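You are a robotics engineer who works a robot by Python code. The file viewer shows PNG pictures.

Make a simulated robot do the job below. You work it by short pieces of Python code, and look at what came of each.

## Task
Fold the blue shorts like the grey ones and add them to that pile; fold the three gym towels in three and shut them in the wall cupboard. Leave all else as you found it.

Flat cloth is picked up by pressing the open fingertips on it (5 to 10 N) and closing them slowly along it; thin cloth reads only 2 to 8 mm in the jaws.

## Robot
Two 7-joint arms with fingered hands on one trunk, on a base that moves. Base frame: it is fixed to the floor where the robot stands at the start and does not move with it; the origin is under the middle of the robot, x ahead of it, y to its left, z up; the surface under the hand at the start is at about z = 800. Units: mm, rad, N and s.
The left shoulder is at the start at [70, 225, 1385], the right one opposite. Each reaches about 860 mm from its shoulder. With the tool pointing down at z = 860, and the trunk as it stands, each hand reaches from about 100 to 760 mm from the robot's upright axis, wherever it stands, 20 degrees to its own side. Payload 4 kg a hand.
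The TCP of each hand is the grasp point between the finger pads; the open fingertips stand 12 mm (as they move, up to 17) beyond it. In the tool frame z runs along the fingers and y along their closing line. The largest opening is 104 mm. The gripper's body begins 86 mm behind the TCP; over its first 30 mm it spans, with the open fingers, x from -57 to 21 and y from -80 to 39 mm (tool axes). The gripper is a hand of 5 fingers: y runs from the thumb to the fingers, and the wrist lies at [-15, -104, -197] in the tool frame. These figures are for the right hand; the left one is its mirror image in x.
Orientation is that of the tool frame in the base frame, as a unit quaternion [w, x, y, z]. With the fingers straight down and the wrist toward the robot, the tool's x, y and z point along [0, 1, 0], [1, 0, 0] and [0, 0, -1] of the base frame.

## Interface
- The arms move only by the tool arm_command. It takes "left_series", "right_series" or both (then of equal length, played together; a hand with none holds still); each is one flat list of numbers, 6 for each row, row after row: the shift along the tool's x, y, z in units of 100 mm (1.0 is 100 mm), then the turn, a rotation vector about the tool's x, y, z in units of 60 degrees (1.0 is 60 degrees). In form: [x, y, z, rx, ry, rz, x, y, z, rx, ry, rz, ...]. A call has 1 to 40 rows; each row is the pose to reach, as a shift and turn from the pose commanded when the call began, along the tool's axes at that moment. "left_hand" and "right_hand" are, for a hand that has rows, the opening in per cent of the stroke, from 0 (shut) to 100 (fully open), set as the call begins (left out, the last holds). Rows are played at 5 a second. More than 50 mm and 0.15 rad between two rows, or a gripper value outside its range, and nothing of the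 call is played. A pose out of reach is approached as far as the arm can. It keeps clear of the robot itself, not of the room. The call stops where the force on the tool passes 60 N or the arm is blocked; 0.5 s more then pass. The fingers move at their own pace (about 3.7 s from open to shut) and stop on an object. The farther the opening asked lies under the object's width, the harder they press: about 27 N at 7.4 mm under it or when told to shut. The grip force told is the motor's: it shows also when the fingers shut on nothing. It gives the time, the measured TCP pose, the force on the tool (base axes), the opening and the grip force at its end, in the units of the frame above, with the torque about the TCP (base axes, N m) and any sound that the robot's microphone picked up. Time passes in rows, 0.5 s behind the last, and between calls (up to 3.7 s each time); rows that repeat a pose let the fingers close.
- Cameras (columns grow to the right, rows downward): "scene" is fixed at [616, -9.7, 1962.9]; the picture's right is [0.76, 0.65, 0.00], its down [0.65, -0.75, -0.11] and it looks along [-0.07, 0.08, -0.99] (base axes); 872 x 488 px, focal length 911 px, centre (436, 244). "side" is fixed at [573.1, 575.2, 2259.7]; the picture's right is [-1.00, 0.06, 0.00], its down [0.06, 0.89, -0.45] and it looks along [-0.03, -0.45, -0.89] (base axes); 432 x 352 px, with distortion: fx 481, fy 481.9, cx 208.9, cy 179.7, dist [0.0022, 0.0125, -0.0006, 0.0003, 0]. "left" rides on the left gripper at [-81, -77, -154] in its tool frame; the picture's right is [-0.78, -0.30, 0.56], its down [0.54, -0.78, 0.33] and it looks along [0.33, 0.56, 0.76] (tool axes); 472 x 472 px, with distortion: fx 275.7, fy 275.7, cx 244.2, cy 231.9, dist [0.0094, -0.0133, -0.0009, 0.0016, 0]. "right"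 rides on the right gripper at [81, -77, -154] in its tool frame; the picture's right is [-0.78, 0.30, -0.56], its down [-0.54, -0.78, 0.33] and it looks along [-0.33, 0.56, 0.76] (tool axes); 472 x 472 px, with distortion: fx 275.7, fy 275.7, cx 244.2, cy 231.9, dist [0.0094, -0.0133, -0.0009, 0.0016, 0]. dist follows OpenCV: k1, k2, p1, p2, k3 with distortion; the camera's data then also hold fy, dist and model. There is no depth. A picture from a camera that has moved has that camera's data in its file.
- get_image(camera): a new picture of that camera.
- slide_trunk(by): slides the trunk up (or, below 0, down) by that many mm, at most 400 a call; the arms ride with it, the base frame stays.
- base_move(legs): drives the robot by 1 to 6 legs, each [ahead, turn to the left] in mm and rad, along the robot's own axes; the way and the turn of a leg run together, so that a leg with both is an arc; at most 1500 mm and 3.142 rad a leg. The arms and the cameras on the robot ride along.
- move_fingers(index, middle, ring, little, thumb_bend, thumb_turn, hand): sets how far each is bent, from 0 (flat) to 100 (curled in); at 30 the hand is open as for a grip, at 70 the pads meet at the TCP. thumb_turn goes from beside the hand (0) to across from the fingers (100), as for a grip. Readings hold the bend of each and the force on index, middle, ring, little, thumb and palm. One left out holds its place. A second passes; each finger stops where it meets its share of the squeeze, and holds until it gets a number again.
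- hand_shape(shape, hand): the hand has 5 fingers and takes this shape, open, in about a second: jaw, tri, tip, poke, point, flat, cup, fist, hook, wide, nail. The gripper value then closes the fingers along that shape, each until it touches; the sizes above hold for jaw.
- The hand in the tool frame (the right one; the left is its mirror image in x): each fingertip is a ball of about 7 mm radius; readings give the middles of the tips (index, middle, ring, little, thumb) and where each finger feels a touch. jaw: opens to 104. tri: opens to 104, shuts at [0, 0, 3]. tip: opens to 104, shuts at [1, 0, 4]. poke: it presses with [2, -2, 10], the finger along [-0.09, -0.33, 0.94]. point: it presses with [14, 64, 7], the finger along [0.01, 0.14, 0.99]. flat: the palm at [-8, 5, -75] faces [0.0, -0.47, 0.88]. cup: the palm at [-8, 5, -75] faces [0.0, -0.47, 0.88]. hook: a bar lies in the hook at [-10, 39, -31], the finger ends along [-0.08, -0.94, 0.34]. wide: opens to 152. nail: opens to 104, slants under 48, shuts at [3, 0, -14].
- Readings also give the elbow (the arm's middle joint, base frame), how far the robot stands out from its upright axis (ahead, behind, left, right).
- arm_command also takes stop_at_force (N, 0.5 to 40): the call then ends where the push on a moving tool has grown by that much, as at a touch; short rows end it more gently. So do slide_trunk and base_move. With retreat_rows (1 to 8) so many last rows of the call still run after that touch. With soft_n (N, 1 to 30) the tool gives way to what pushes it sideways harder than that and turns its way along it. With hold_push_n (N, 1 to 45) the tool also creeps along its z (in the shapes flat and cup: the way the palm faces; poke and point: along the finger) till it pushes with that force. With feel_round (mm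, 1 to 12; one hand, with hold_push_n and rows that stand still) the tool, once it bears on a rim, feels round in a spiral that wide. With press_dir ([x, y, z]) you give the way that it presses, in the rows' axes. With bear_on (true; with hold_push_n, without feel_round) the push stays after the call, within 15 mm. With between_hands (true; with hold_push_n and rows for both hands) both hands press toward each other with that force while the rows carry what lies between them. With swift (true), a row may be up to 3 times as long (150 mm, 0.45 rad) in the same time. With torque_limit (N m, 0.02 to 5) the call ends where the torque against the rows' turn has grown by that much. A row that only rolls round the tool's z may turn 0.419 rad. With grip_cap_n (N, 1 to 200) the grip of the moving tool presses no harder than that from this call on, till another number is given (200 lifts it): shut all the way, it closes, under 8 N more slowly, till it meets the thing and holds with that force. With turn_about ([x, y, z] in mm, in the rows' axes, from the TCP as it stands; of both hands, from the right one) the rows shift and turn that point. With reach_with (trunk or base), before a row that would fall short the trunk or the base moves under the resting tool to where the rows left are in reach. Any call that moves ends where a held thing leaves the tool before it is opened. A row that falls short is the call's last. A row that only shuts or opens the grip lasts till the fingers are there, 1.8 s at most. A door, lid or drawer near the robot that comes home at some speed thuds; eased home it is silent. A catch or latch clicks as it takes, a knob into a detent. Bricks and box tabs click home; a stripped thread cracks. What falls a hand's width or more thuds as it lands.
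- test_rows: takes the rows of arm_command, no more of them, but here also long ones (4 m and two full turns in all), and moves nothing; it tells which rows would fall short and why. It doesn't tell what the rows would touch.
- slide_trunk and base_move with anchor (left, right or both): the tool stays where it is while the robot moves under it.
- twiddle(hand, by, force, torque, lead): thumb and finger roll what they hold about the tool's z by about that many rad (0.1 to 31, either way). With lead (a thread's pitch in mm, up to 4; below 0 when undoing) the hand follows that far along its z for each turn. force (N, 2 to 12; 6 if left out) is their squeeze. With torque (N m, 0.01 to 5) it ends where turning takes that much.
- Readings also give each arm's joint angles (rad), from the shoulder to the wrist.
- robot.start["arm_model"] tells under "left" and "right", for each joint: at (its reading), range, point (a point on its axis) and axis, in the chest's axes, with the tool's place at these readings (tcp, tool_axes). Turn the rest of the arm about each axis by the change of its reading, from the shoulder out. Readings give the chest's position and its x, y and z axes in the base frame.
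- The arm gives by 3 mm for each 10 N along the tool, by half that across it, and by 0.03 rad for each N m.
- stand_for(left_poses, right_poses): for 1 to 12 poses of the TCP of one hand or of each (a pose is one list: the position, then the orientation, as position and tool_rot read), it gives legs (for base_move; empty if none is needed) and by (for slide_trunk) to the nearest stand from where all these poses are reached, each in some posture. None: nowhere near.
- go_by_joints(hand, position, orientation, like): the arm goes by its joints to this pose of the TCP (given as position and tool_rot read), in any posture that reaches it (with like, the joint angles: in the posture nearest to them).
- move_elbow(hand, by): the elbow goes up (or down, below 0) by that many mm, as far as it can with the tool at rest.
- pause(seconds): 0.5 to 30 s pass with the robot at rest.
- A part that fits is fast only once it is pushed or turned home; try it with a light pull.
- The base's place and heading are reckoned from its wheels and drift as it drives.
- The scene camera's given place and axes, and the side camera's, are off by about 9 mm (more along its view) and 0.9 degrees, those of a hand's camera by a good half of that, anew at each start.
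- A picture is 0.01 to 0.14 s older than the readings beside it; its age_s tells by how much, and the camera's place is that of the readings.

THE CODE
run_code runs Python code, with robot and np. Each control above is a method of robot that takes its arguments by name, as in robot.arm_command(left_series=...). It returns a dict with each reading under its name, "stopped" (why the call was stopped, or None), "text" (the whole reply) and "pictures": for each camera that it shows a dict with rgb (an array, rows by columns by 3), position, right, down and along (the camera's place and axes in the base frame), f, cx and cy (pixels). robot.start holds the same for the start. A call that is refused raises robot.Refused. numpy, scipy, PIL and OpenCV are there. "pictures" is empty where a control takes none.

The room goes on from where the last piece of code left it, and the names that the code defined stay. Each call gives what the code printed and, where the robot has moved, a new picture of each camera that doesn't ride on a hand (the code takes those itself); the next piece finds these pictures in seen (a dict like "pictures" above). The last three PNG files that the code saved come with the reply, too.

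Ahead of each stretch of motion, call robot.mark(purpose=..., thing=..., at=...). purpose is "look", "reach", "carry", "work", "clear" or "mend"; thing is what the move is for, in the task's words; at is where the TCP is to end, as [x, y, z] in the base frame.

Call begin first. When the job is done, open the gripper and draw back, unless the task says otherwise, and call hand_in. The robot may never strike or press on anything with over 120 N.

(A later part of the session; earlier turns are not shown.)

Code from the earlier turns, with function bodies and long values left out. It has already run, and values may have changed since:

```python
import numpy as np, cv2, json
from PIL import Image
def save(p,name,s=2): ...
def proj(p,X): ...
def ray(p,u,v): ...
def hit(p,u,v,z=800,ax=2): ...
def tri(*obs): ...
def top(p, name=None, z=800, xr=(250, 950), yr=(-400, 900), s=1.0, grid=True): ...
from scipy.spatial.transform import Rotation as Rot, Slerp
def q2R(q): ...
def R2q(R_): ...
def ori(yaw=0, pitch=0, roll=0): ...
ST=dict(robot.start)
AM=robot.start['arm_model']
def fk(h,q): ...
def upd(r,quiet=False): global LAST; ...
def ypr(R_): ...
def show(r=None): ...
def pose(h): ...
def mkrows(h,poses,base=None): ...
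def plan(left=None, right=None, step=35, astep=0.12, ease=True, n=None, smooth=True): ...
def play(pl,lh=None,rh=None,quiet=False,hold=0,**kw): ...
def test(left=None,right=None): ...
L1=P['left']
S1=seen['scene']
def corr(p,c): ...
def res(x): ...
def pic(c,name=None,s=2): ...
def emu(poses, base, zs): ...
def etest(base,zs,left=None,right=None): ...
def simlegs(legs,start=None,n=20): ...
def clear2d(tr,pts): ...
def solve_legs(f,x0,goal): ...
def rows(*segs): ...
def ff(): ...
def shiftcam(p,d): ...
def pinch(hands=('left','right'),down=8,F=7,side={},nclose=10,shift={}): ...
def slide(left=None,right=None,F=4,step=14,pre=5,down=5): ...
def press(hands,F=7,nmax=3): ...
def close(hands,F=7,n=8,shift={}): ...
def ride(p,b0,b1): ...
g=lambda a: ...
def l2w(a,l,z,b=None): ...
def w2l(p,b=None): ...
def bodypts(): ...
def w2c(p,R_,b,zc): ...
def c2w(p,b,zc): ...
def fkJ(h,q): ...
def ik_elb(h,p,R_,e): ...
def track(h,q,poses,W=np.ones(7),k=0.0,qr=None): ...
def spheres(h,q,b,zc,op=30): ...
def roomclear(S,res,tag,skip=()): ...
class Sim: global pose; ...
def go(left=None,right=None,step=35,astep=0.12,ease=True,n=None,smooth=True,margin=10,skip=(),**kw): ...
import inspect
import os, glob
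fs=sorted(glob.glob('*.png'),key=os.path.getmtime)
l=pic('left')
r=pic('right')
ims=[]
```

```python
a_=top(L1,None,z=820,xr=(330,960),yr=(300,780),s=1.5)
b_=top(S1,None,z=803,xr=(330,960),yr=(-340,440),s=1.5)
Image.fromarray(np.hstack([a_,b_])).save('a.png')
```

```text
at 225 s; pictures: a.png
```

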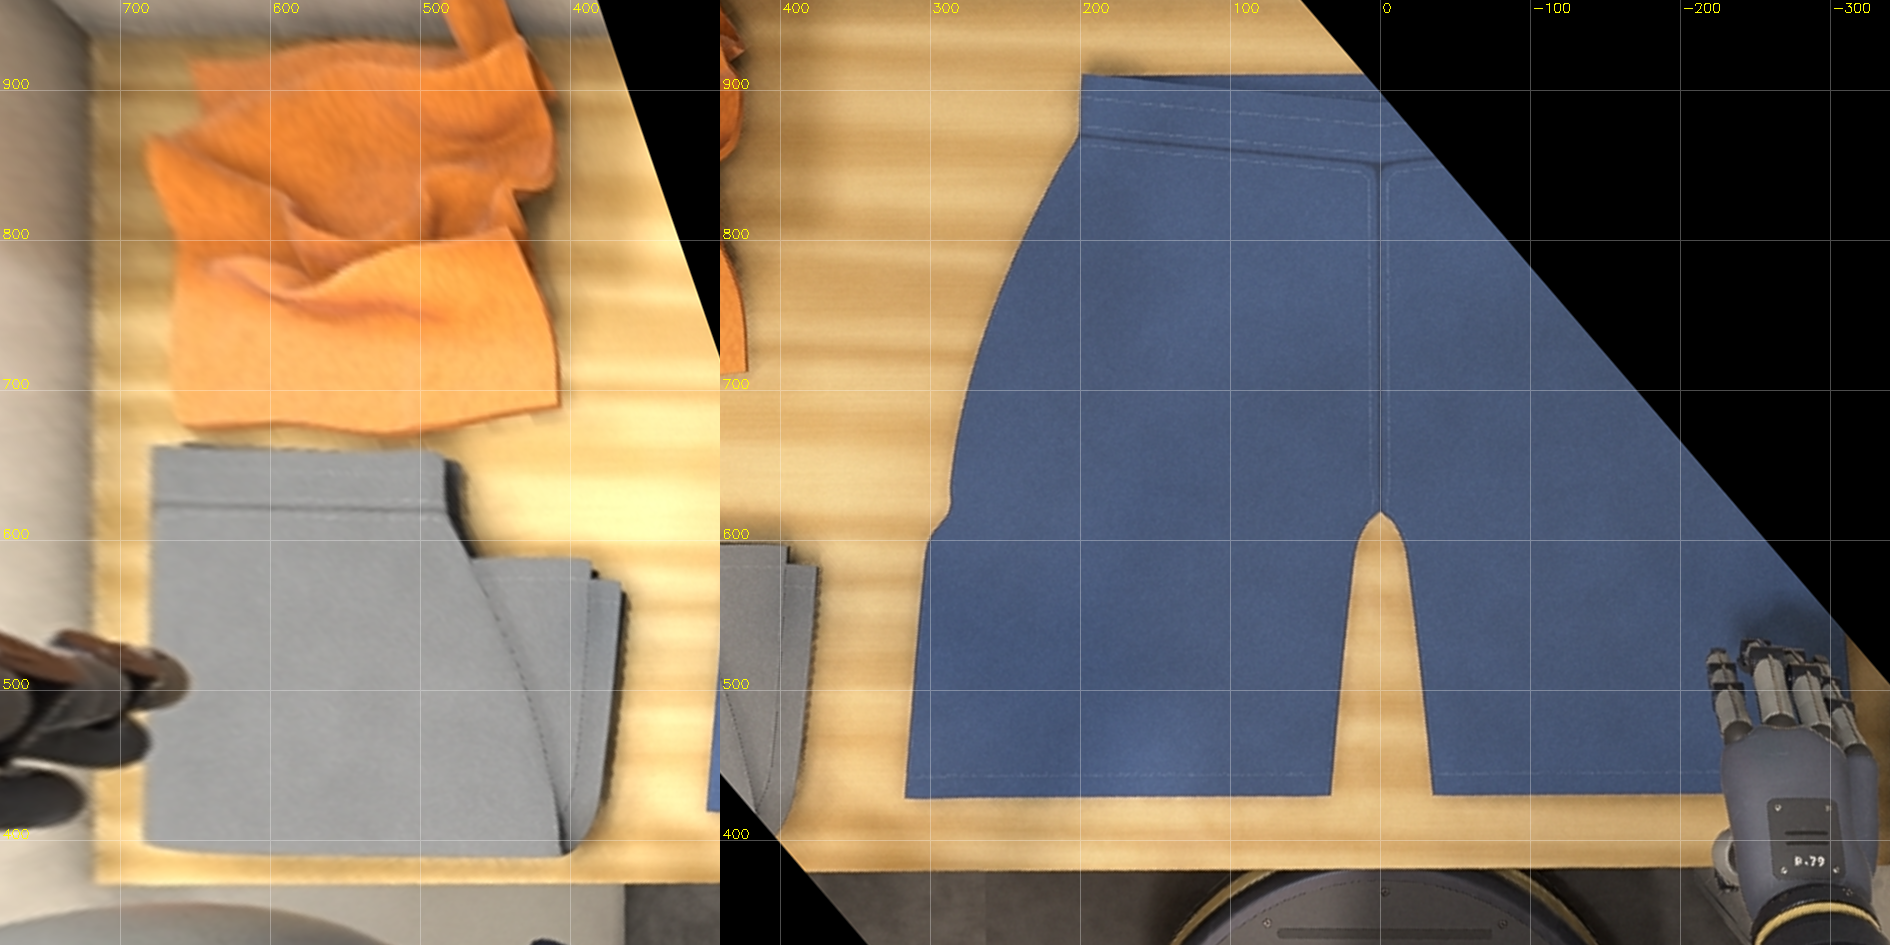

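```python
def pair(mid,yaw=0,pitch=0,span=132,inw=18,tilt=0,tw=0):
    # both hands on a line across the heading yaw; fingertips turned inward by inw about the cloth's normal; tilt>0: left hand higher
    W=ori(yaw,pitch);e=Rot.from_euler('z',yaw,degrees=True).apply([0,np.cos(np.radians(tilt)),np.sin(np.radians(tilt))]);mid=np.array(mid,float)
    Z=Rot.from_euler('z',tw,degrees=True)
    return (mid+e*span/2,Z*W*Rot.from_euler('y',-inw,degrees=True)),(mid-e*span/2,Z*W*Rot.from_euler('y',inw,degrees=True))
def LR(*ps): return dict(left=[p[0] for p in ps],right=[p[1] for p in ps])
a_,b_=pair((0,0,0),0,90);print(ypr(a_[1]),ypr(b_[1]),a_[1].apply([0,0,1]))
for tw in (0,-10):
  for pe in (10,25):
    s=Sim()
    A=LR(pair((670,190,1315),0,55,tilt=6,tw=tw),pair((690,190,1270),0,52,tilt=6,tw=tw),pair((600,195,1175),0,45,tilt=3,tw=tw),pair((470,205,1085),0,pe+12,tw=tw),pair((365,215,1070),0,pe,tw=tw))
    print(tw,pe);s.go(**A,tag='a').rep(60)
    s.trunk(-150,('left','right')).rep(60)
    s.go(**LR(pair((450,215,1055),0,pe,tw=tw),pair((530,215,985),0,8,tw=tw),pair((575,215,900),0,0,tw=tw),pair((590,215,835),0,-5,tw=tw)),tag='b').rep(60)
```

```text
[-18.  90.   0.] [18. 90.  0.] [ 9.51056516e-01 -3.09016994e-01 -3.88578059e-16]
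0 10
  clear {'cup': (26, 'la8', 'fing'), 'handle': (38, 'la9', 'fing'), 'self': (13, 'a2', 'cam/cam')} elb {'l': [-58.0, 460.0, 1181.0], 'r': [71.0, -181.0, 1311.0]} q6 [-0.92, -0.81] warn ['la20:err0 j2', 'la21:err0 j2'] ['la21:err0 j2'] 2
  clear {'self': (8, 'T4', 'cam/cam')} elb {'l': [21.0, 406.0, 997.0], 'r': [86.0, -201.0, 1255.0]} q6 [-1.59, -0.98] warn ['lT0:err0 j2', 'lT1:err0 j2'] ['lT7:err80 j2'] 8
  clear {'table': (49, 'rb11', 'fing'), 'self': (2, 'b1', 'cam/cam')} elb {'l': [200.0, 408.0, 976.0], 'r': [230.0, -0.0, 1156.0]} q6 [-1.19, -0.52] warn ['lb0:err68 j2', 'lb1:err44 j2'] ['lb3:err0 j2'] 4
0 25
  clear {'cup': (26, 'la8', 'fing'), 'handle': (38, 'la9', 'fing'), 'self': (13, 'a2', 'cam/cam')} elb {'l': [-96.0, 469.0, 1215.0], 'r': [5.0, -167.0, 1248.0]} q6 [-0.43, -0.71] warn ['la18:err0 j2', 'la19:err0 j2'] ['la21:err1 j2'] 4
  clear {'self': (9, 'T4', 'cam/cam')} elb {'l': [-79.0, 454.0, 1050.0], 'r': [43.0, -198.0, 1174.0]} q6 [-0.96, -0.98] warn ['lT0:err1 j2', 'lT1:err1 j2'] ['lT7:err99 j2'] 8
  clear {'table': (49, 'rb11', 'fing'), 'self': (7, 'b1', 'cam/cam')} elb {'l': [198.0, 398.0, 978.0], 'r': [225.0, 0.0, 1147.0]} q6 [-1.19, -0.56] warn ['lb0:err89 j2', 'lb1:err63 j2'] ['lb4:err0 j2'] 5
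-10 10
  clear {'cup': (17, 'la8', 'fing'), 'handle': (27, 'la8', 'palm'), 'self': (12, 'a1', 'cam/cam')} elb {'l': [-24.0, 513.0, 1155.0], 'r': [53.0, -162.0, 1264.0]} q6 [-1.01, -1.03] warn [] [] 0
  clear {'self': (13, 'T3', 'cam/cam')} elb {'l': [50.0, 417.0, 983.0], 'r': [92.0, -182.0, 1188.0]} q6 [-1.7, -1.3] warn ['lT0:err0 j4', 'lT1:err9 j4'] ['lT7:err90 j4'] 8
  clear {'table': (49, 'rb11', 'fing'), 'self': (4, 'b1', 'cam/cam')} elb {'l': [214.0, 419.0, 976.0], 'r': [214.0, -7.0, 1131.0]} q6 [-1.23, -0.63] warn ['lb0:err76 j4', 'lb1:err48 j4'] ['lb2:err16 j4'] 3
-10 25
  clear {'cup': (17, 'la8', 'fing'), 'handle': (27, 'la8', 'palm'), 'self': (12, 'a1', 'cam/cam')} elb {'l': [-70.0, 522.0, 1189.0], 'r': [5.0, -148.0, 1225.0]} q6 [-0.52, -0.95] warn [] [] 0
  clear {'self': (15, 'T3', 'cam/cam')} elb {'l': [-63.0, 471.0, 1034.0], 'r': [56.0, -173.0, 1132.0]} q6 [-1.06, -1.26] warn ['lT1:err0 j4', 'lT2:err10 j4'] ['lT7:err130 j4'] 7
  clear {'table': (49, 'rb11', 'fing'), 'self': (9, 'b2', 'cam/cam')} elb {'l': [214.0, 418.0, 976.0], 'r': [211.0, -5.0, 1125.0]} q6 [-1.23, -0.66] warn ['lb0:err115 j4', 'lb1:err81 j4'] ['lb3:err0 j4'] 4
at 225 s; pictures: none, as the robot has not moved
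```

```python
def trial(legs,tw,ys=235,pe=20,dz=-150,el=0):
    print('==',legs,simlegs(legs)[-1].round(2),tw,ys,pe,dz)
    s=Sim()
    if el: s.elbow('right',el)
    s.base(legs,('left','right')).rep(60)
    A=LR(pair((640,ys-25,1315),0,55,tilt=6,tw=tw),pair((660,ys-25,1270),0,52,tilt=6,tw=tw),pair((575,ys-20,1175),0,45,tilt=3,tw=tw),pair((460,ys-10,1085),0,pe+12,tw=tw),pair((365,ys,1070),0,pe,tw=tw))
    s.go(**A,tag='a').rep(60)
    s.trunk(dz,('left','right')).rep(60)
    s.go(**LR(pair((450,ys,1055),0,pe,tw=tw),pair((530,ys,985),0,8,tw=tw),pair((575,ys,900),0,0,tw=tw),pair((590,ys,835),0,0,tw=tw)),tag='b').rep(60)
    s.go(**LR(pair((560,ys-20,900),0,15,170,tw=tw),pair((330,ys-50,900),0,55,230,12,tw=tw),pair((280,ys-55,810),0,78,230,12,tw=tw),pair((355,ys-55,805),0,78,230,12,tw=tw)),tag='c').rep(60)
    return s
for legs in ([[-110,0]],[[-110,0.25]],[[0,0.45],[-110,0],[0,-0.2]]):
    for tw in (-5,):
        trial(legs,tw)
```

```text
== [[-110, 0]] [-117.02  377.02   -0.47] -5 235 20 -150
  clear {'self': (16, 'B0', 'cam/cam')} elb {'l': [193.0, 575.0, 1144.0], 'r': [54.0, -83.0, 1325.0]} q6 [-0.75, -0.9] warn [] [] 0
  clear {'cup': (45, 'la7', 'tip'), 'handle': (25, 'la7', 'fing'), 'self': (12, 'a1', 'cam/cam')} elb {'l': [-68.0, 504.0, 1132.0], 'r': [-4.0, -111.0, 1295.0]} q6 [-0.84, -0.68] warn [] [] 0
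  clear {'self': (18, 'T7', 'cam/cam')} elb {'l': [-0.0, 432.0, 983.0], 'r': [11.0, -137.0, 1242.0]} q6 [-1.41, -0.85] warn ['lT7:err0 j4'] ['lT7:err0 j4'] 1
  clear {'table': (52, 'lb11', 'fing'), 'self': (18, 'b8', 'cam/cam')} elb {'l': [189.0, 449.0, 1007.0], 'r': [-37.0, 218.0, 1589.0]} q6 [-0.99, 0.37] warn ['lb0:err0 j2', 'rb8:err15 j2'] ['rb11:err829 j2'] 5
  clear {'table': (43, 'lc16', 'fing')} elb {'l': [-22.0, 482.0, 973.0], 'r': [1.0, 31.0, 1022.0]} q6 [1.24, -1.54] warn ['rc0:err471 j1', 'rc1:err689 j1'] ['rc16:err6 j7'] 24
== [[-110, 0.25]] [-1.2216e+02  3.6430e+02 -2.2000e-01] -5 235 20 -150
  clear {'self': (16, 'B0', 'cam/cam')} elb {'l': [173.0, 572.0, 1161.0], 'r': [94.0, -113.0, 1329.0]} q6 [-0.67, -1.05] warn [] [] 0
  clear {'cup': (45, 'la7', 'tip'), 'handle': (25, 'la7', 'fing'), 'self': (12, 'a1', 'cam/cam')} elb {'l': [-71.0, 490.0, 1125.0], 'r': [17.0, -134.0, 1279.0]} q6 [-0.86, -0.79] warn [] [] 0
  clear {'self': (18, 'T7', 'cam/cam')} elb {'l': [-7.0, 431.0, 989.0], 'r': [37.0, -157.0, 1202.0]} q6 [-1.38, -1.01] warn ['lT5:err0 j2', 'lT6:err0 j2'] ['lT7:err1 j2'] 3
  clear {'table': (52, 'rb11', 'fing'), 'self': (17, 'b11', 'cam/cam')} elb {'l': [193.0, 462.0, 1048.0], 'r': [196.0, 112.0, 1148.0]} q6 [-0.85, -0.5] warn ['lb0:err0 j2', 'lb1:err0 j2'] ['lb2:err0 j2'] 3
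  clear {'table': (43, 'lc16', 'fing'), 'self': (25, 'c0', 'cam/cam')} elb {'l': [-26.0, 472.0, 974.0], 'r': [-31.0, -8.0, 997.0]} q6 [1.24, -1.37] warn ['lc7:err0 j2', 'lc8:err0 j2'] ['rc16:err3 j7'] 10
== [[0, 0.45], [-110, 0], [0, -0.2]] [-1.2878e+02  3.2937e+02 -2.2000e-01] -5 235 20 -150
  clear {'self': (14, 'B10', 'cam/cam')} elb {'l': [168.0, 570.0, 1165.0], 'r': [112.0, -122.0, 1324.0]} q6 [-0.65, -1.12] warn ['rB9:err0 j4', 'rB10:err6 j4'] ['rB11:err0 j4'] 3
  clear {'cup': (45, 'la7', 'tip'), 'handle': (25, 'la7', 'fing'), 'self': (12, 'a1', 'cam/cam')} elb {'l': [-70.0, 488.0, 1117.0], 'r': [32.0, -148.0, 1264.0]} q6 [-0.89, -0.87] warn [] [] 0
  clear {'self': (18, 'T7', 'cam/cam')} elb {'l': [7.0, 432.0, 976.0], 'r': [61.0, -170.0, 1186.0]} q6 [-1.44, -1.11] warn [] [] 0
  clear {'table': (48, 'rb11', 'fing'), 'self': (0, 'b11', 'cam/cam')} elb {'l': [190.0, 452.0, 1041.0], 'r': [191.0, 121.0, 1153.0]} q6 [-0.88, -0.48] warn ['rb11:err29 j4'] ['rb11:err29 j4'] 1
  clear {'Rwall': (-42, 'rc0', 'fore'), 'frame': (-25, 'rc0', 'fore'), 'table': (43, 'lc16', 'fing')} elb {'l': [-39.0, 463.0, 968.0], 'r': [-70.0, 26.0, 968.0]} q6 [1.2, -1.2] warn ['rc0:err1003 j1', 'rc1:err778 j6'] ['rc16:err2 j5'] 17
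at 225 s; pictures: none, as the robot has not moved
```

```python
def trial(legs,tw,ys=235,pe=20,dz=-150,el=0,pf=0):
    print('==',legs,simlegs(legs)[-1].round(2),tw,ys,pe,dz)
    s=Sim()
    if el: s.elbow('right',el)
    s.base(legs,('left','right')).rep(60)
    A=LR(pair((640,ys-25,1315),0,55,tilt=6,tw=tw),pair((660,ys-25,1270),0,52,tilt=6,tw=tw),pair((575,ys-20,1175),0,45,tilt=3,tw=tw),pair((460,ys-10,1085),0,pe+12,tw=tw),pair((365,ys,1070),0,pe,tw=tw))
    s.go(**A,tag='a').rep(60)
    s.go(**LR(pair((450,ys,1055),0,pe,tw=tw),pair((530,ys,985),0,8,tw=tw),pair((575,ys,900),0,pf,tw=tw),pair((590,ys,835),0,pf,tw=tw)),tag='b').rep(60)
    print(s.q['right'].round(2),s.q['left'].round(2))
    s.go(**LR(pair((615,ys,830),0,0,tw=tw),pair((560,ys-20,900),0,15,170,tw=tw),pair((400,ys-50,1000),0,50,230,12,tw=tw)),tag='c').rep(60)
    s.trunk(-190)
    s.go(**LR(pair((290,ys-55,810),0,78,230,12,tw=tw),pair((355,ys-55,805),0,78,230,12,tw=tw)),tag='c').rep(60)
    return s
for legs in ([[-30,0.25]],[[0,0.3]],[[-40,0.4]]):
    for tw in (-10,):
        trial(legs,tw)
```

```text
== [[-30, 0.25]] [-4.6990e+01  3.3754e+02 -2.2000e-01] -10 235 20 -150
  clear {'self': (16, 'B0', 'cam/cam')} elb {'l': [197.0, 566.0, 1135.0], 'r': [159.0, -142.0, 1316.0]} q6 [-0.78, -1.28] warn [] [] 0
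  clear {'cup': (42, 'la7', 'tip'), 'handle': (23, 'la7', 'fing'), 'self': (12, 'a1', 'cam/cam')} elb {'l': [-55.0, 529.0, 1133.0], 'r': [62.0, -155.0, 1253.0]} q6 [-0.83, -1.08] warn [] [] 0
  clear {'Rwall': (-42, 'rb11', 'fore'), 'frame': (16, 'rb11', 'cam'), 'table': (52, 'lb11', 'fing'), 'self': (17, 'b10', 'cam/cam')} elb {'l': [242.0, 488.0, 1163.0], 'r': [166.0, -141.0, 1551.0]} q6 [-0.47, -2.01] warn ['rb10:err15 j4', 'rb11:err823 j1'] ['rb11:err823 j1'] 2
[-1.15  2.57 -1.76  0.03 -1.5  -2.01 -3.  ] [ 0.52 -0.04 -0.16  0.63  0.35 -0.47  0.07]
  clear {'table': (48, 'lc0', 'fing'), 'self': (40, 'c2', 'cam/cam')} elb {'l': [-75.0, 491.0, 1146.0], 'r': [-118.0, 54.0, 1125.0]} q6 [0.24, -0.17] warn ['rc0:err645 j2', 'rc1:err94 j7'] ['rc10:err3 j5'] 11
  clear {'table': (24, 'lT7', 'thumb')} elb {'l': [-52.0, 479.0, 949.0], 'r': [-103.0, 42.0, 933.0]} q6 [1.11, -1.05] warn ['rc0:err3 j5', 'rc1:err4 j5'] ['rc6:err9 j5'] 7
== [[0, 0.3]] [-1.880e+01  3.275e+02 -1.700e-01] -10 235 20 -150
  clear {'self': (16, 'B0', 'cam/cam')} elb {'l': [201.0, 564.0, 1130.0], 'r': [195.0, -151.0, 1313.0]} q6 [-0.81, -1.4] warn [] [] 0
  clear {'cup': (42, 'la7', 'tip'), 'handle': (23, 'la7', 'fing'), 'self': (12, 'a1', 'cam/cam')} elb {'l': [-57.0, 529.0, 1142.0], 'r': [93.0, -167.0, 1253.0]} q6 [-0.81, -1.17] warn [] [] 0
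  clear {'table': (52, 'rb11', 'fing'), 'self': (19, 'b11', 'cam/cam')} elb {'l': [236.0, 492.0, 1147.0], 'r': [253.0, 33.0, 1221.0]} q6 [-0.52, -0.23] warn [] [] 0
[ 0.85  0.12 -1.69  0.57  0.62 -0.23  1.32] [ 0.43 -0.05 -0.21  0.78  0.31 -0.52  0.11]
  clear {'table': (47, 'rc0', 'fing'), 'self': (19, 'c0', 'cam/cam')} elb {'l': [-69.0, 502.0, 1150.0], 'r': [192.0, -138.0, 1287.0]} q6 [0.25, -1.62] warn [] [] 0
  clear {'table': (24, 'lT7', 'thumb')} elb {'l': [-43.0, 500.0, 948.0], 'r': [137.0, -103.0, 1015.0]} q6 [1.11, -1.95] warn ['rc2:err3 j6', 'rc3:err15 j6'] ['rc5:err0 j6'] 4
== [[-40, 0.4]] [-5.7130e+01  3.3798e+02 -7.0000e-02] -10 235 20 -150
  clear {'self': (16, 'B0', 'cam/cam')} elb {'l': [182.0, 566.0, 1147.0], 'r': [175.0, -148.0, 1329.0]} q6 [-0.73, -1.34] warn [] [] 0
  clear {'cup': (42, 'la7', 'tip'), 'handle': (23, 'la7', 'fing'), 'self': (12, 'a1', 'cam/cam')} elb {'l': [-55.0, 521.0, 1121.0], 'r': [91.0, -162.0, 1275.0]} q6 [-0.88, -1.12] warn [] [] 0
  clear {'table': (52, 'rb11', 'fing'), 'self': (5, 'b11', 'cam/cam')} elb {'l': [277.0, 445.0, 1254.0], 'r': [253.0, 73.0, 1232.0]} q6 [-0.15, -0.1] warn ['lb10:err3 j4', 'lb11:err88 j4'] ['lb11:err88 j4'] 2
[ 0.92  0.11 -1.97  0.38  1.37 -0.1   0.9 ] [ 0.89 -0.26 -0.53  0.03  1.35 -0.15 -0.66]
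  clear {'table': (36, 'rc1', 'fing'), 'self': (7, 'c1', 'cam/cam')} elb {'l': [-261.0, 438.0, 1333.0], 'r': [182.0, -126.0, 1297.0]} q6 [-2.01, -1.58] warn ['lc0:err174 j3', 'rc0:err58 j4'] ['lc10:err971 j1'] 13
  clear {'table': (28, 'rT7', 'thumb')} elb {'l': [-261.0, 438.0, 1143.0], 'r': [133.0, -89.0, 1022.0]} q6 [-2.01, -1.95] warn ['lc0:err946 j1', 'lc1:err909 j1'] ['lc6:err932 j1'] 11
at 225 s; pictures: none, as the robot has not moved
```

```python
robot.mark(purpose='work',thing='blue shorts',at=[538,273,1318])
upd(robot.base_move(legs=[[0,0.3]],anchor='both'))
S2=pic('scene','a.png');D2=pic('side','b.png',3)
ys=235;tw=-10;pe=20
A=LR(pair((640,ys-25,1315),0,55,tilt=6,tw=tw),pair((660,ys-25,1270),0,52,tilt=6,tw=tw),pair((575,ys-20,1175),0,45,tilt=3,tw=tw),pair((460,ys-10,1085),0,pe+12,tw=tw),pair((365,ys,1070),0,pe,tw=tw),pair((450,ys,1055),0,pe,tw=tw),pair((530,ys,985),0,8,tw=tw),pair((575,ys,900),0,0,tw=tw),pair((590,ys,835),0,0,tw=tw))
test(**A)
```

```text
t 228.5 stopped: None base [-18.8, 326.8, -0.168] chest z 1439.3
  left [538.7, 277.2, 1318.5] ypr [-34.3  55.   -0.5] F [1.6, 3.3, 3.8] open 0.0 grip 27.0 elb [200.0, 567.0, 1130.0]
  right [479.4, 175.3, 1324.8] ypr [ 2.  55.1  0.1] F [1.8, -1.3, 0.1] open 0.0 grip 27.1 elb [196.0, -149.0, 1312.0]
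  extra {'stops so far': 2}
every row is in reach
at 230 s; pictures: scene, side, a.png, b.png
```

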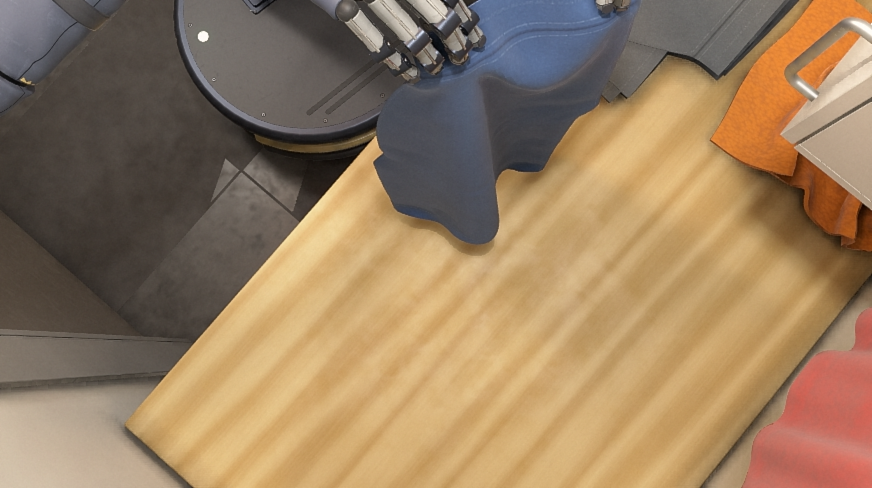

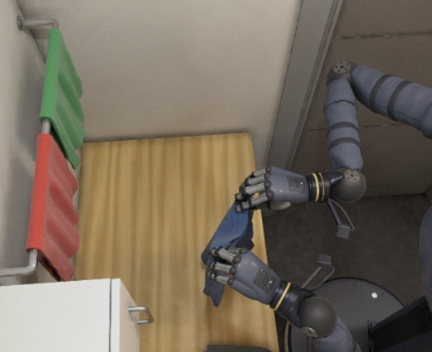

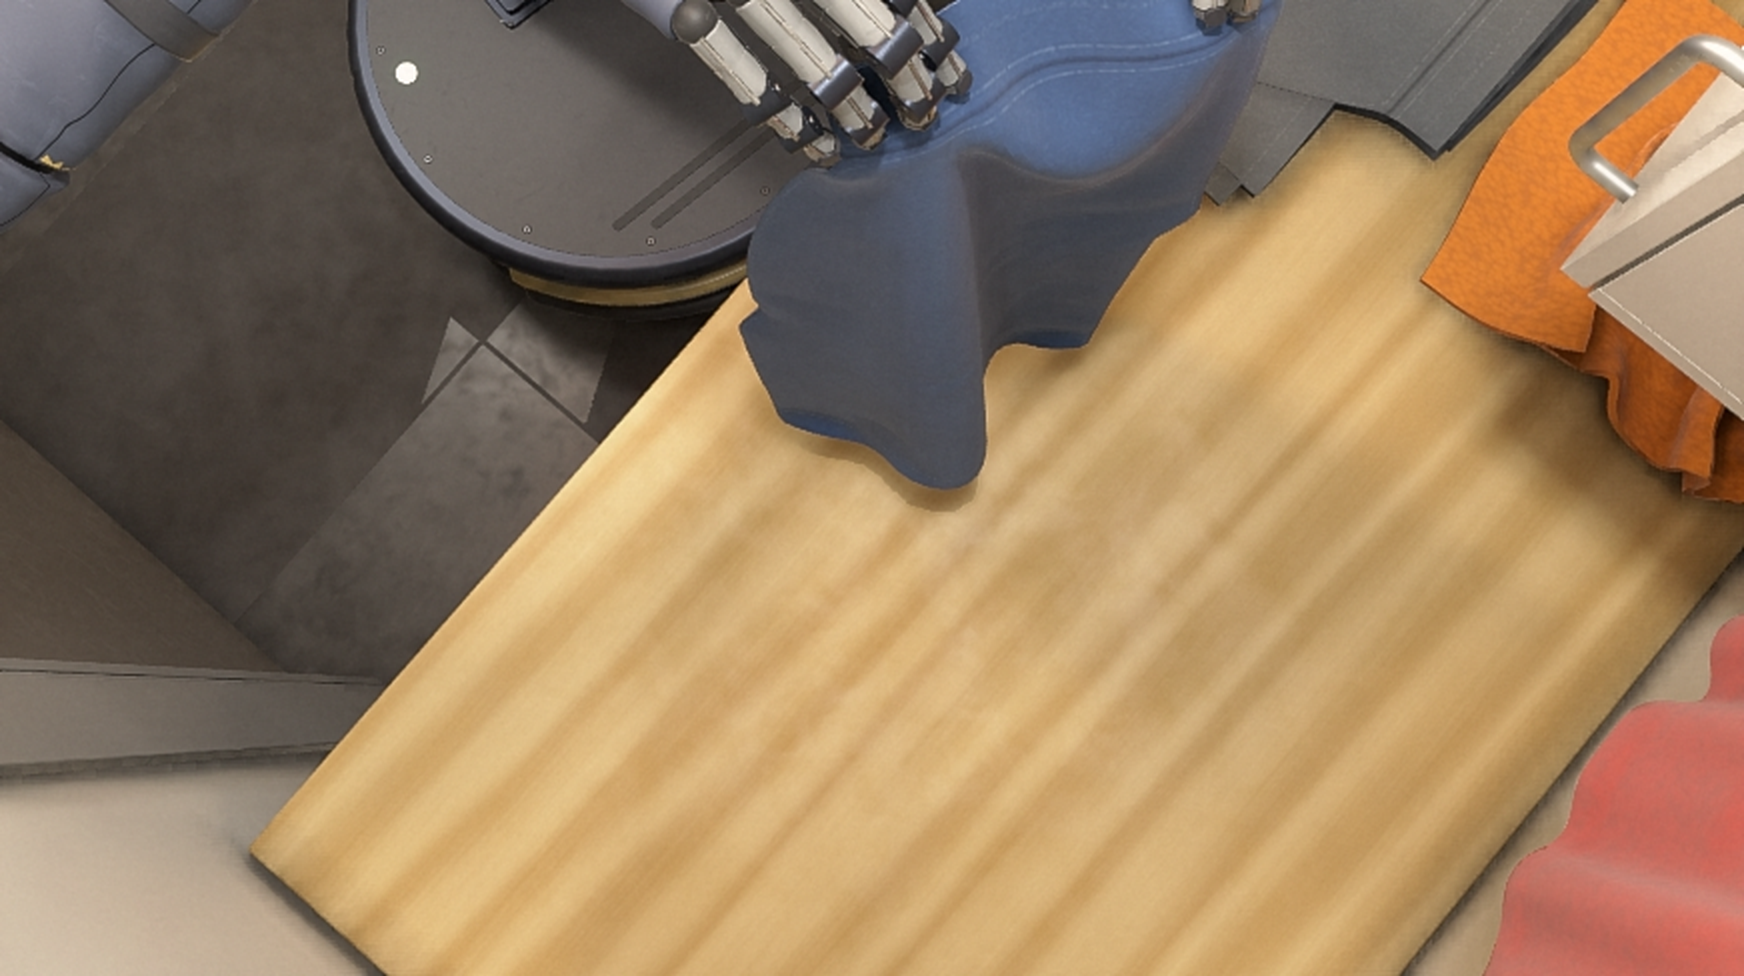

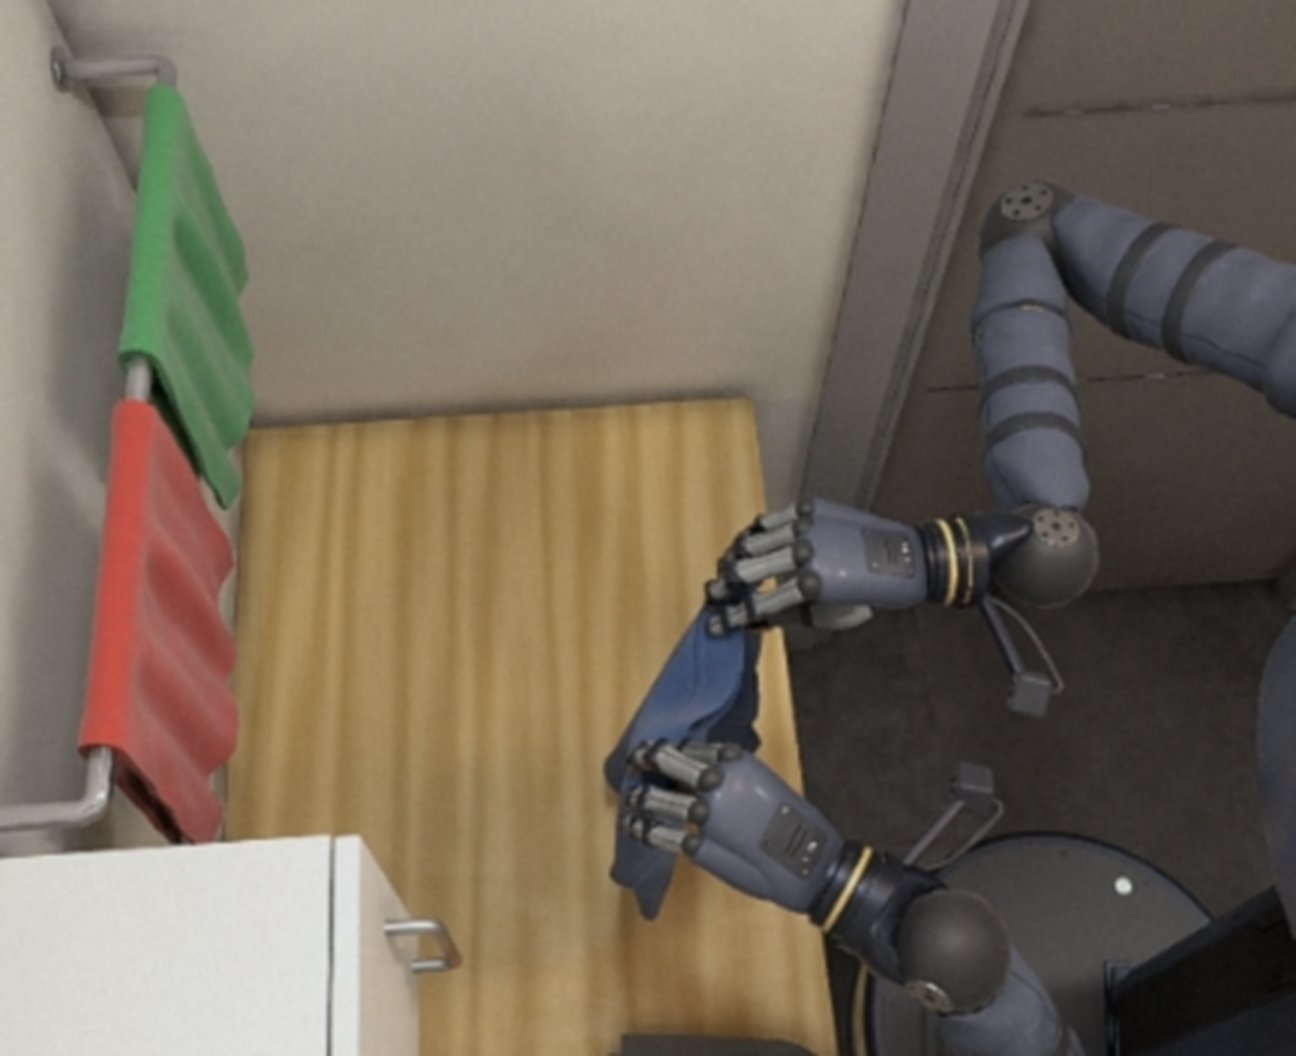

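```python
print(tri((S2,474,244),(D2,203,257)))
robot.mark(purpose='work',thing='blue shorts',at=[665,276,1325])
go(**LR(pair((665,210,1318),0,52,tilt=7,tw=-10)),step=22,astep=0.07)
S2=pic('scene','a.png');D2=pic('side','b.png',3)
```

```text
(array([562.9, 117. , 828.8]), [3.6, 3.6])
t 232.9 stopped: None base [-18.8, 326.8, -0.169] chest z 1438.6
  left [665.8, 274.7, 1325.3] ypr [-24.6  53.5 -10.9] F [1.5, 0.6, 1.7] open 0.0 grip 26.8 elb [288.0, 562.0, 1179.0]
  right [665.0, 144.9, 1310.1] ypr [ 4.5 53.5 11. ] F [1.1, -0.4, 0.1] open 0.0 grip 27.4 elb [235.0, -120.0, 1324.0]
  extra {"left joints allow a turn about the tool's z of": [0.873, -0.524], "right joints allow a turn about the tool's z of": [2.967, -5.76], 'stops so far': 2}
at 234 s; pictures: scene, side, a.png, b.png
```

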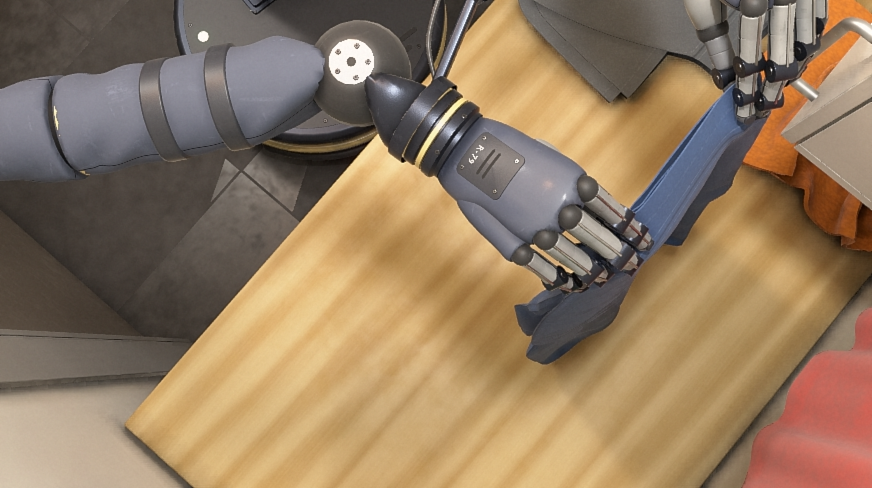

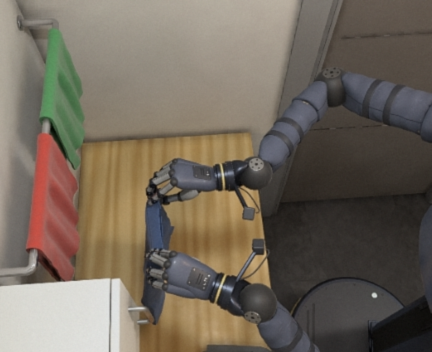

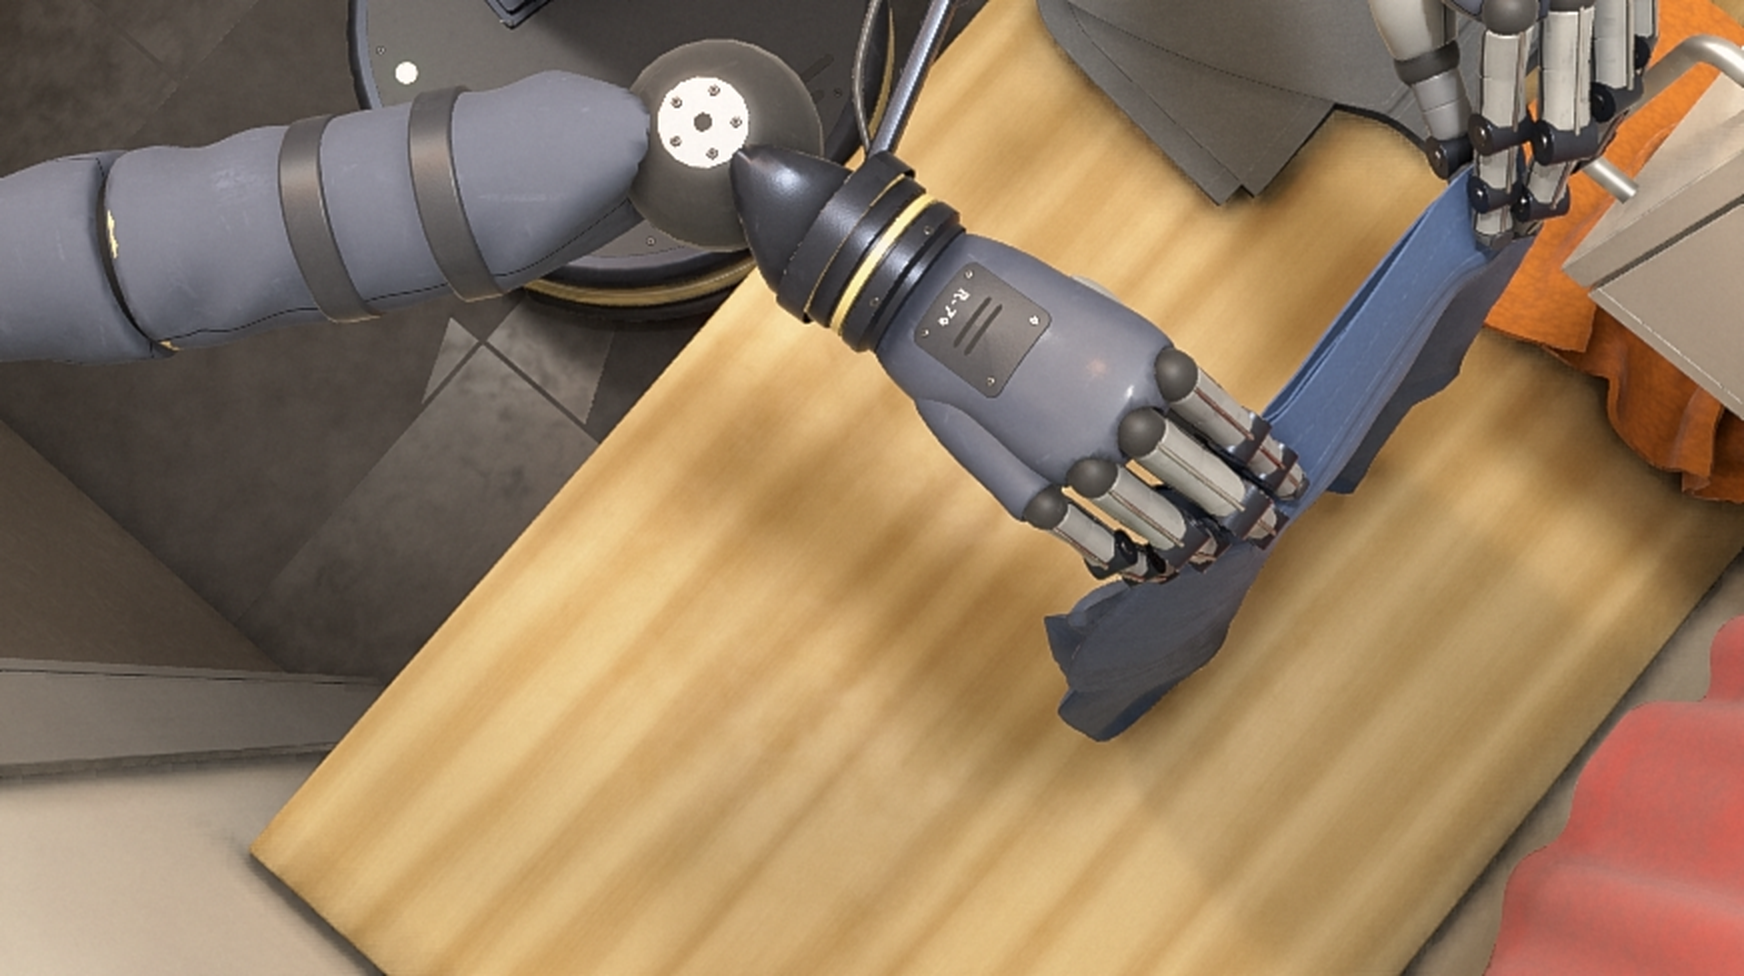

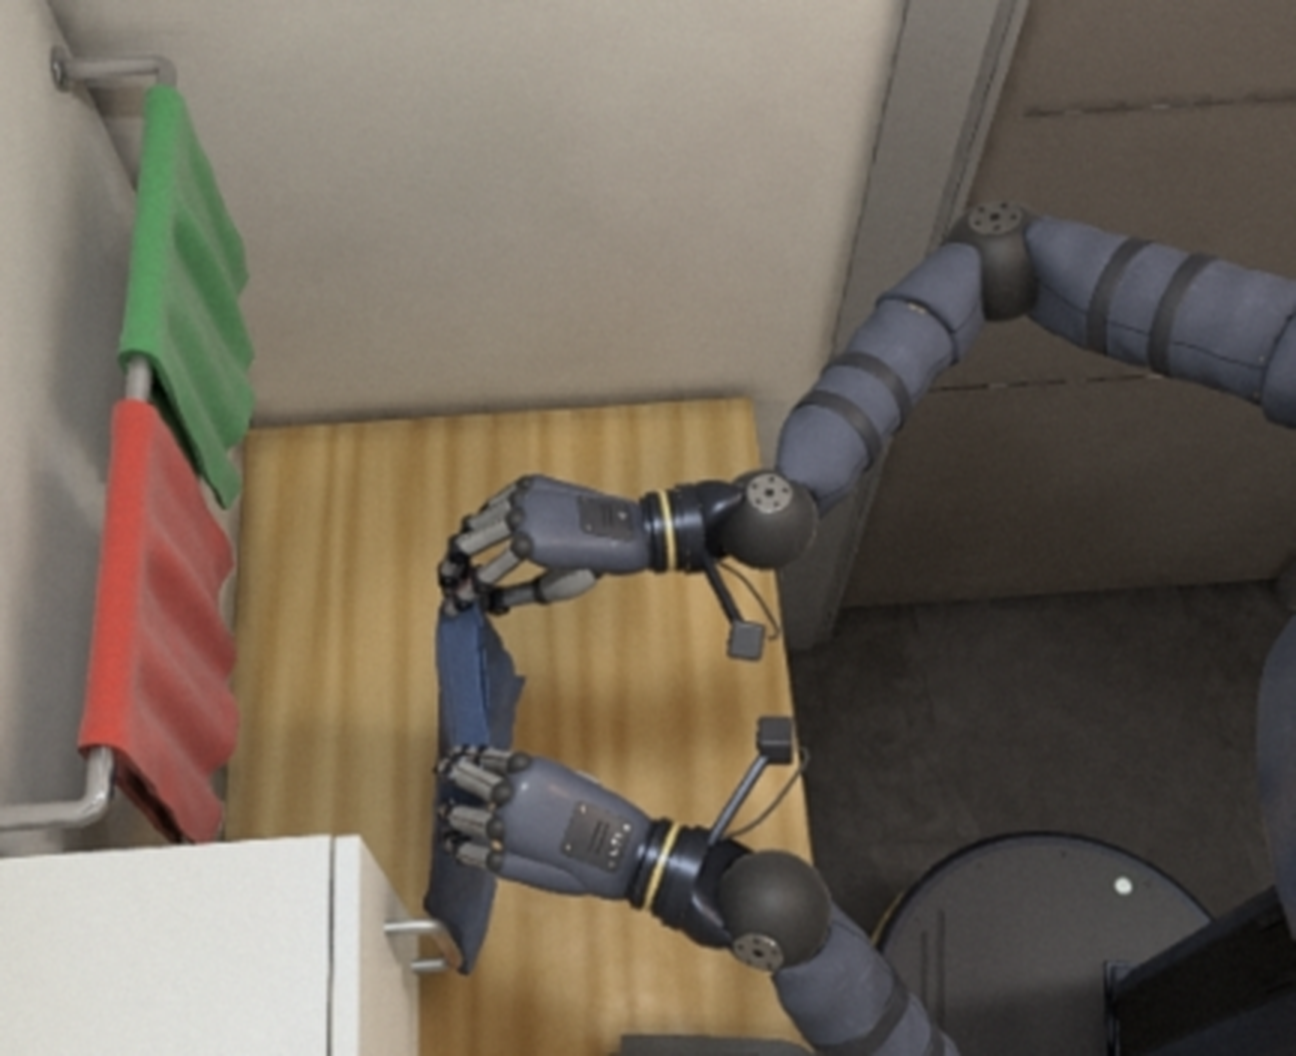

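```python
A=LR(pair((600,213,1262),0,48,tilt=5,tw=-10),pair((500,222,1210),0,38,tilt=2,tw=-10),pair((410,232,1165),0,26,tw=-10),pair((355,238,1135),0,18,tw=-10))
s=Sim();s.go(**A).rep(60);s.trunk(-50).rep(60)
test(**A)
```

```text
clear {'cup': (43, 'l0', 'tip'), 'handle': (39, 'l1', 'fing'), 'self': (19, '12', 'cam/cam')} elb {'l': [40.0, 609.0, 1120.0], 'r': [112.0, -176.0, 1275.0]} q6 [-1.22, -1.33] warn ['l11:err0 j4', 'r11:err0 j4'] ['r12:err0 j4'] 4
  clear {'self': (19, 'T7', 'cam/cam')} elb {'l': [40.0, 609.0, 1070.0], 'r': [112.0, -176.0, 1225.0]} q6 [-1.22, -1.33] warn [] [] 0
every row is in reach
at 238 s; pictures: scene, side
```

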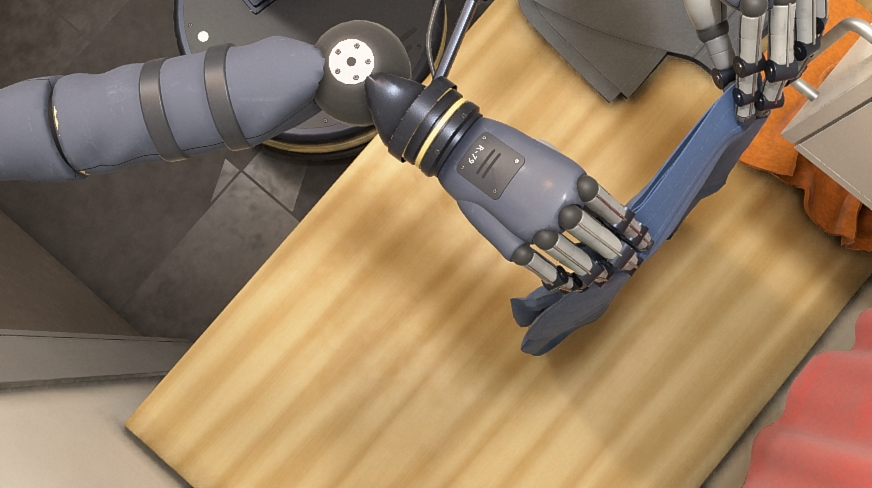

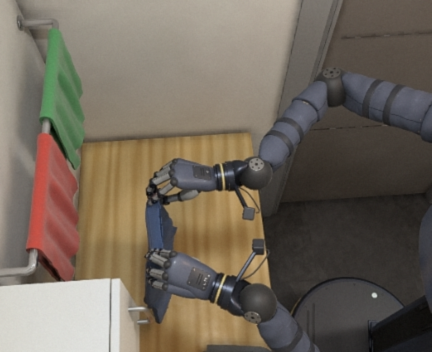

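```python
A=LR(pair((600,213,1262),0,48,tilt=5,tw=-10),pair((500,222,1208),0,38,tilt=2,tw=-10),pair((415,232,1160),0,24,tw=-10),pair((362,238,1118),0,14,tw=-10))
robot.mark(purpose='work',thing='blue shorts',at=[362,304,1118])
go(**A,step=22,astep=0.07)
S2=pic('scene');D2=pic('side');top(S2,'a.png',z=803,xr=(300,800),yr=(-100,450),s=1.8)
l=pic('left');r=pic('right')
Image.fromarray(np.hstack([l['rgb'],r['rgb']])).resize((1700,850),Image.LANCZOS).save('b.png')
```

```text
t 242.7 stopped: None base [-18.8, 326.8, -0.169] chest z 1438.7
  left [360.1, 303.4, 1119.8] ypr [-14.6  14.5 -17.3] F [1.4, 0.4, 1.0] open 0.0 grip 26.6 elb [53.0, 605.0, 1117.0]
  right [361.2, 171.8, 1117.8] ypr [-6.  14.4 17.5] F [-0.4, -0.9, 0.0] open 0.0 grip 26.7 elb [117.0, -174.0, 1277.0]
  extra {"left joints allow a turn about the tool's z of": [5.934, -0.349], "right joints allow a turn about the tool's z of": [0.873, -5.934], 'stops so far': 2}
at 244 s; pictures: scene, side, a.png, b.png
```

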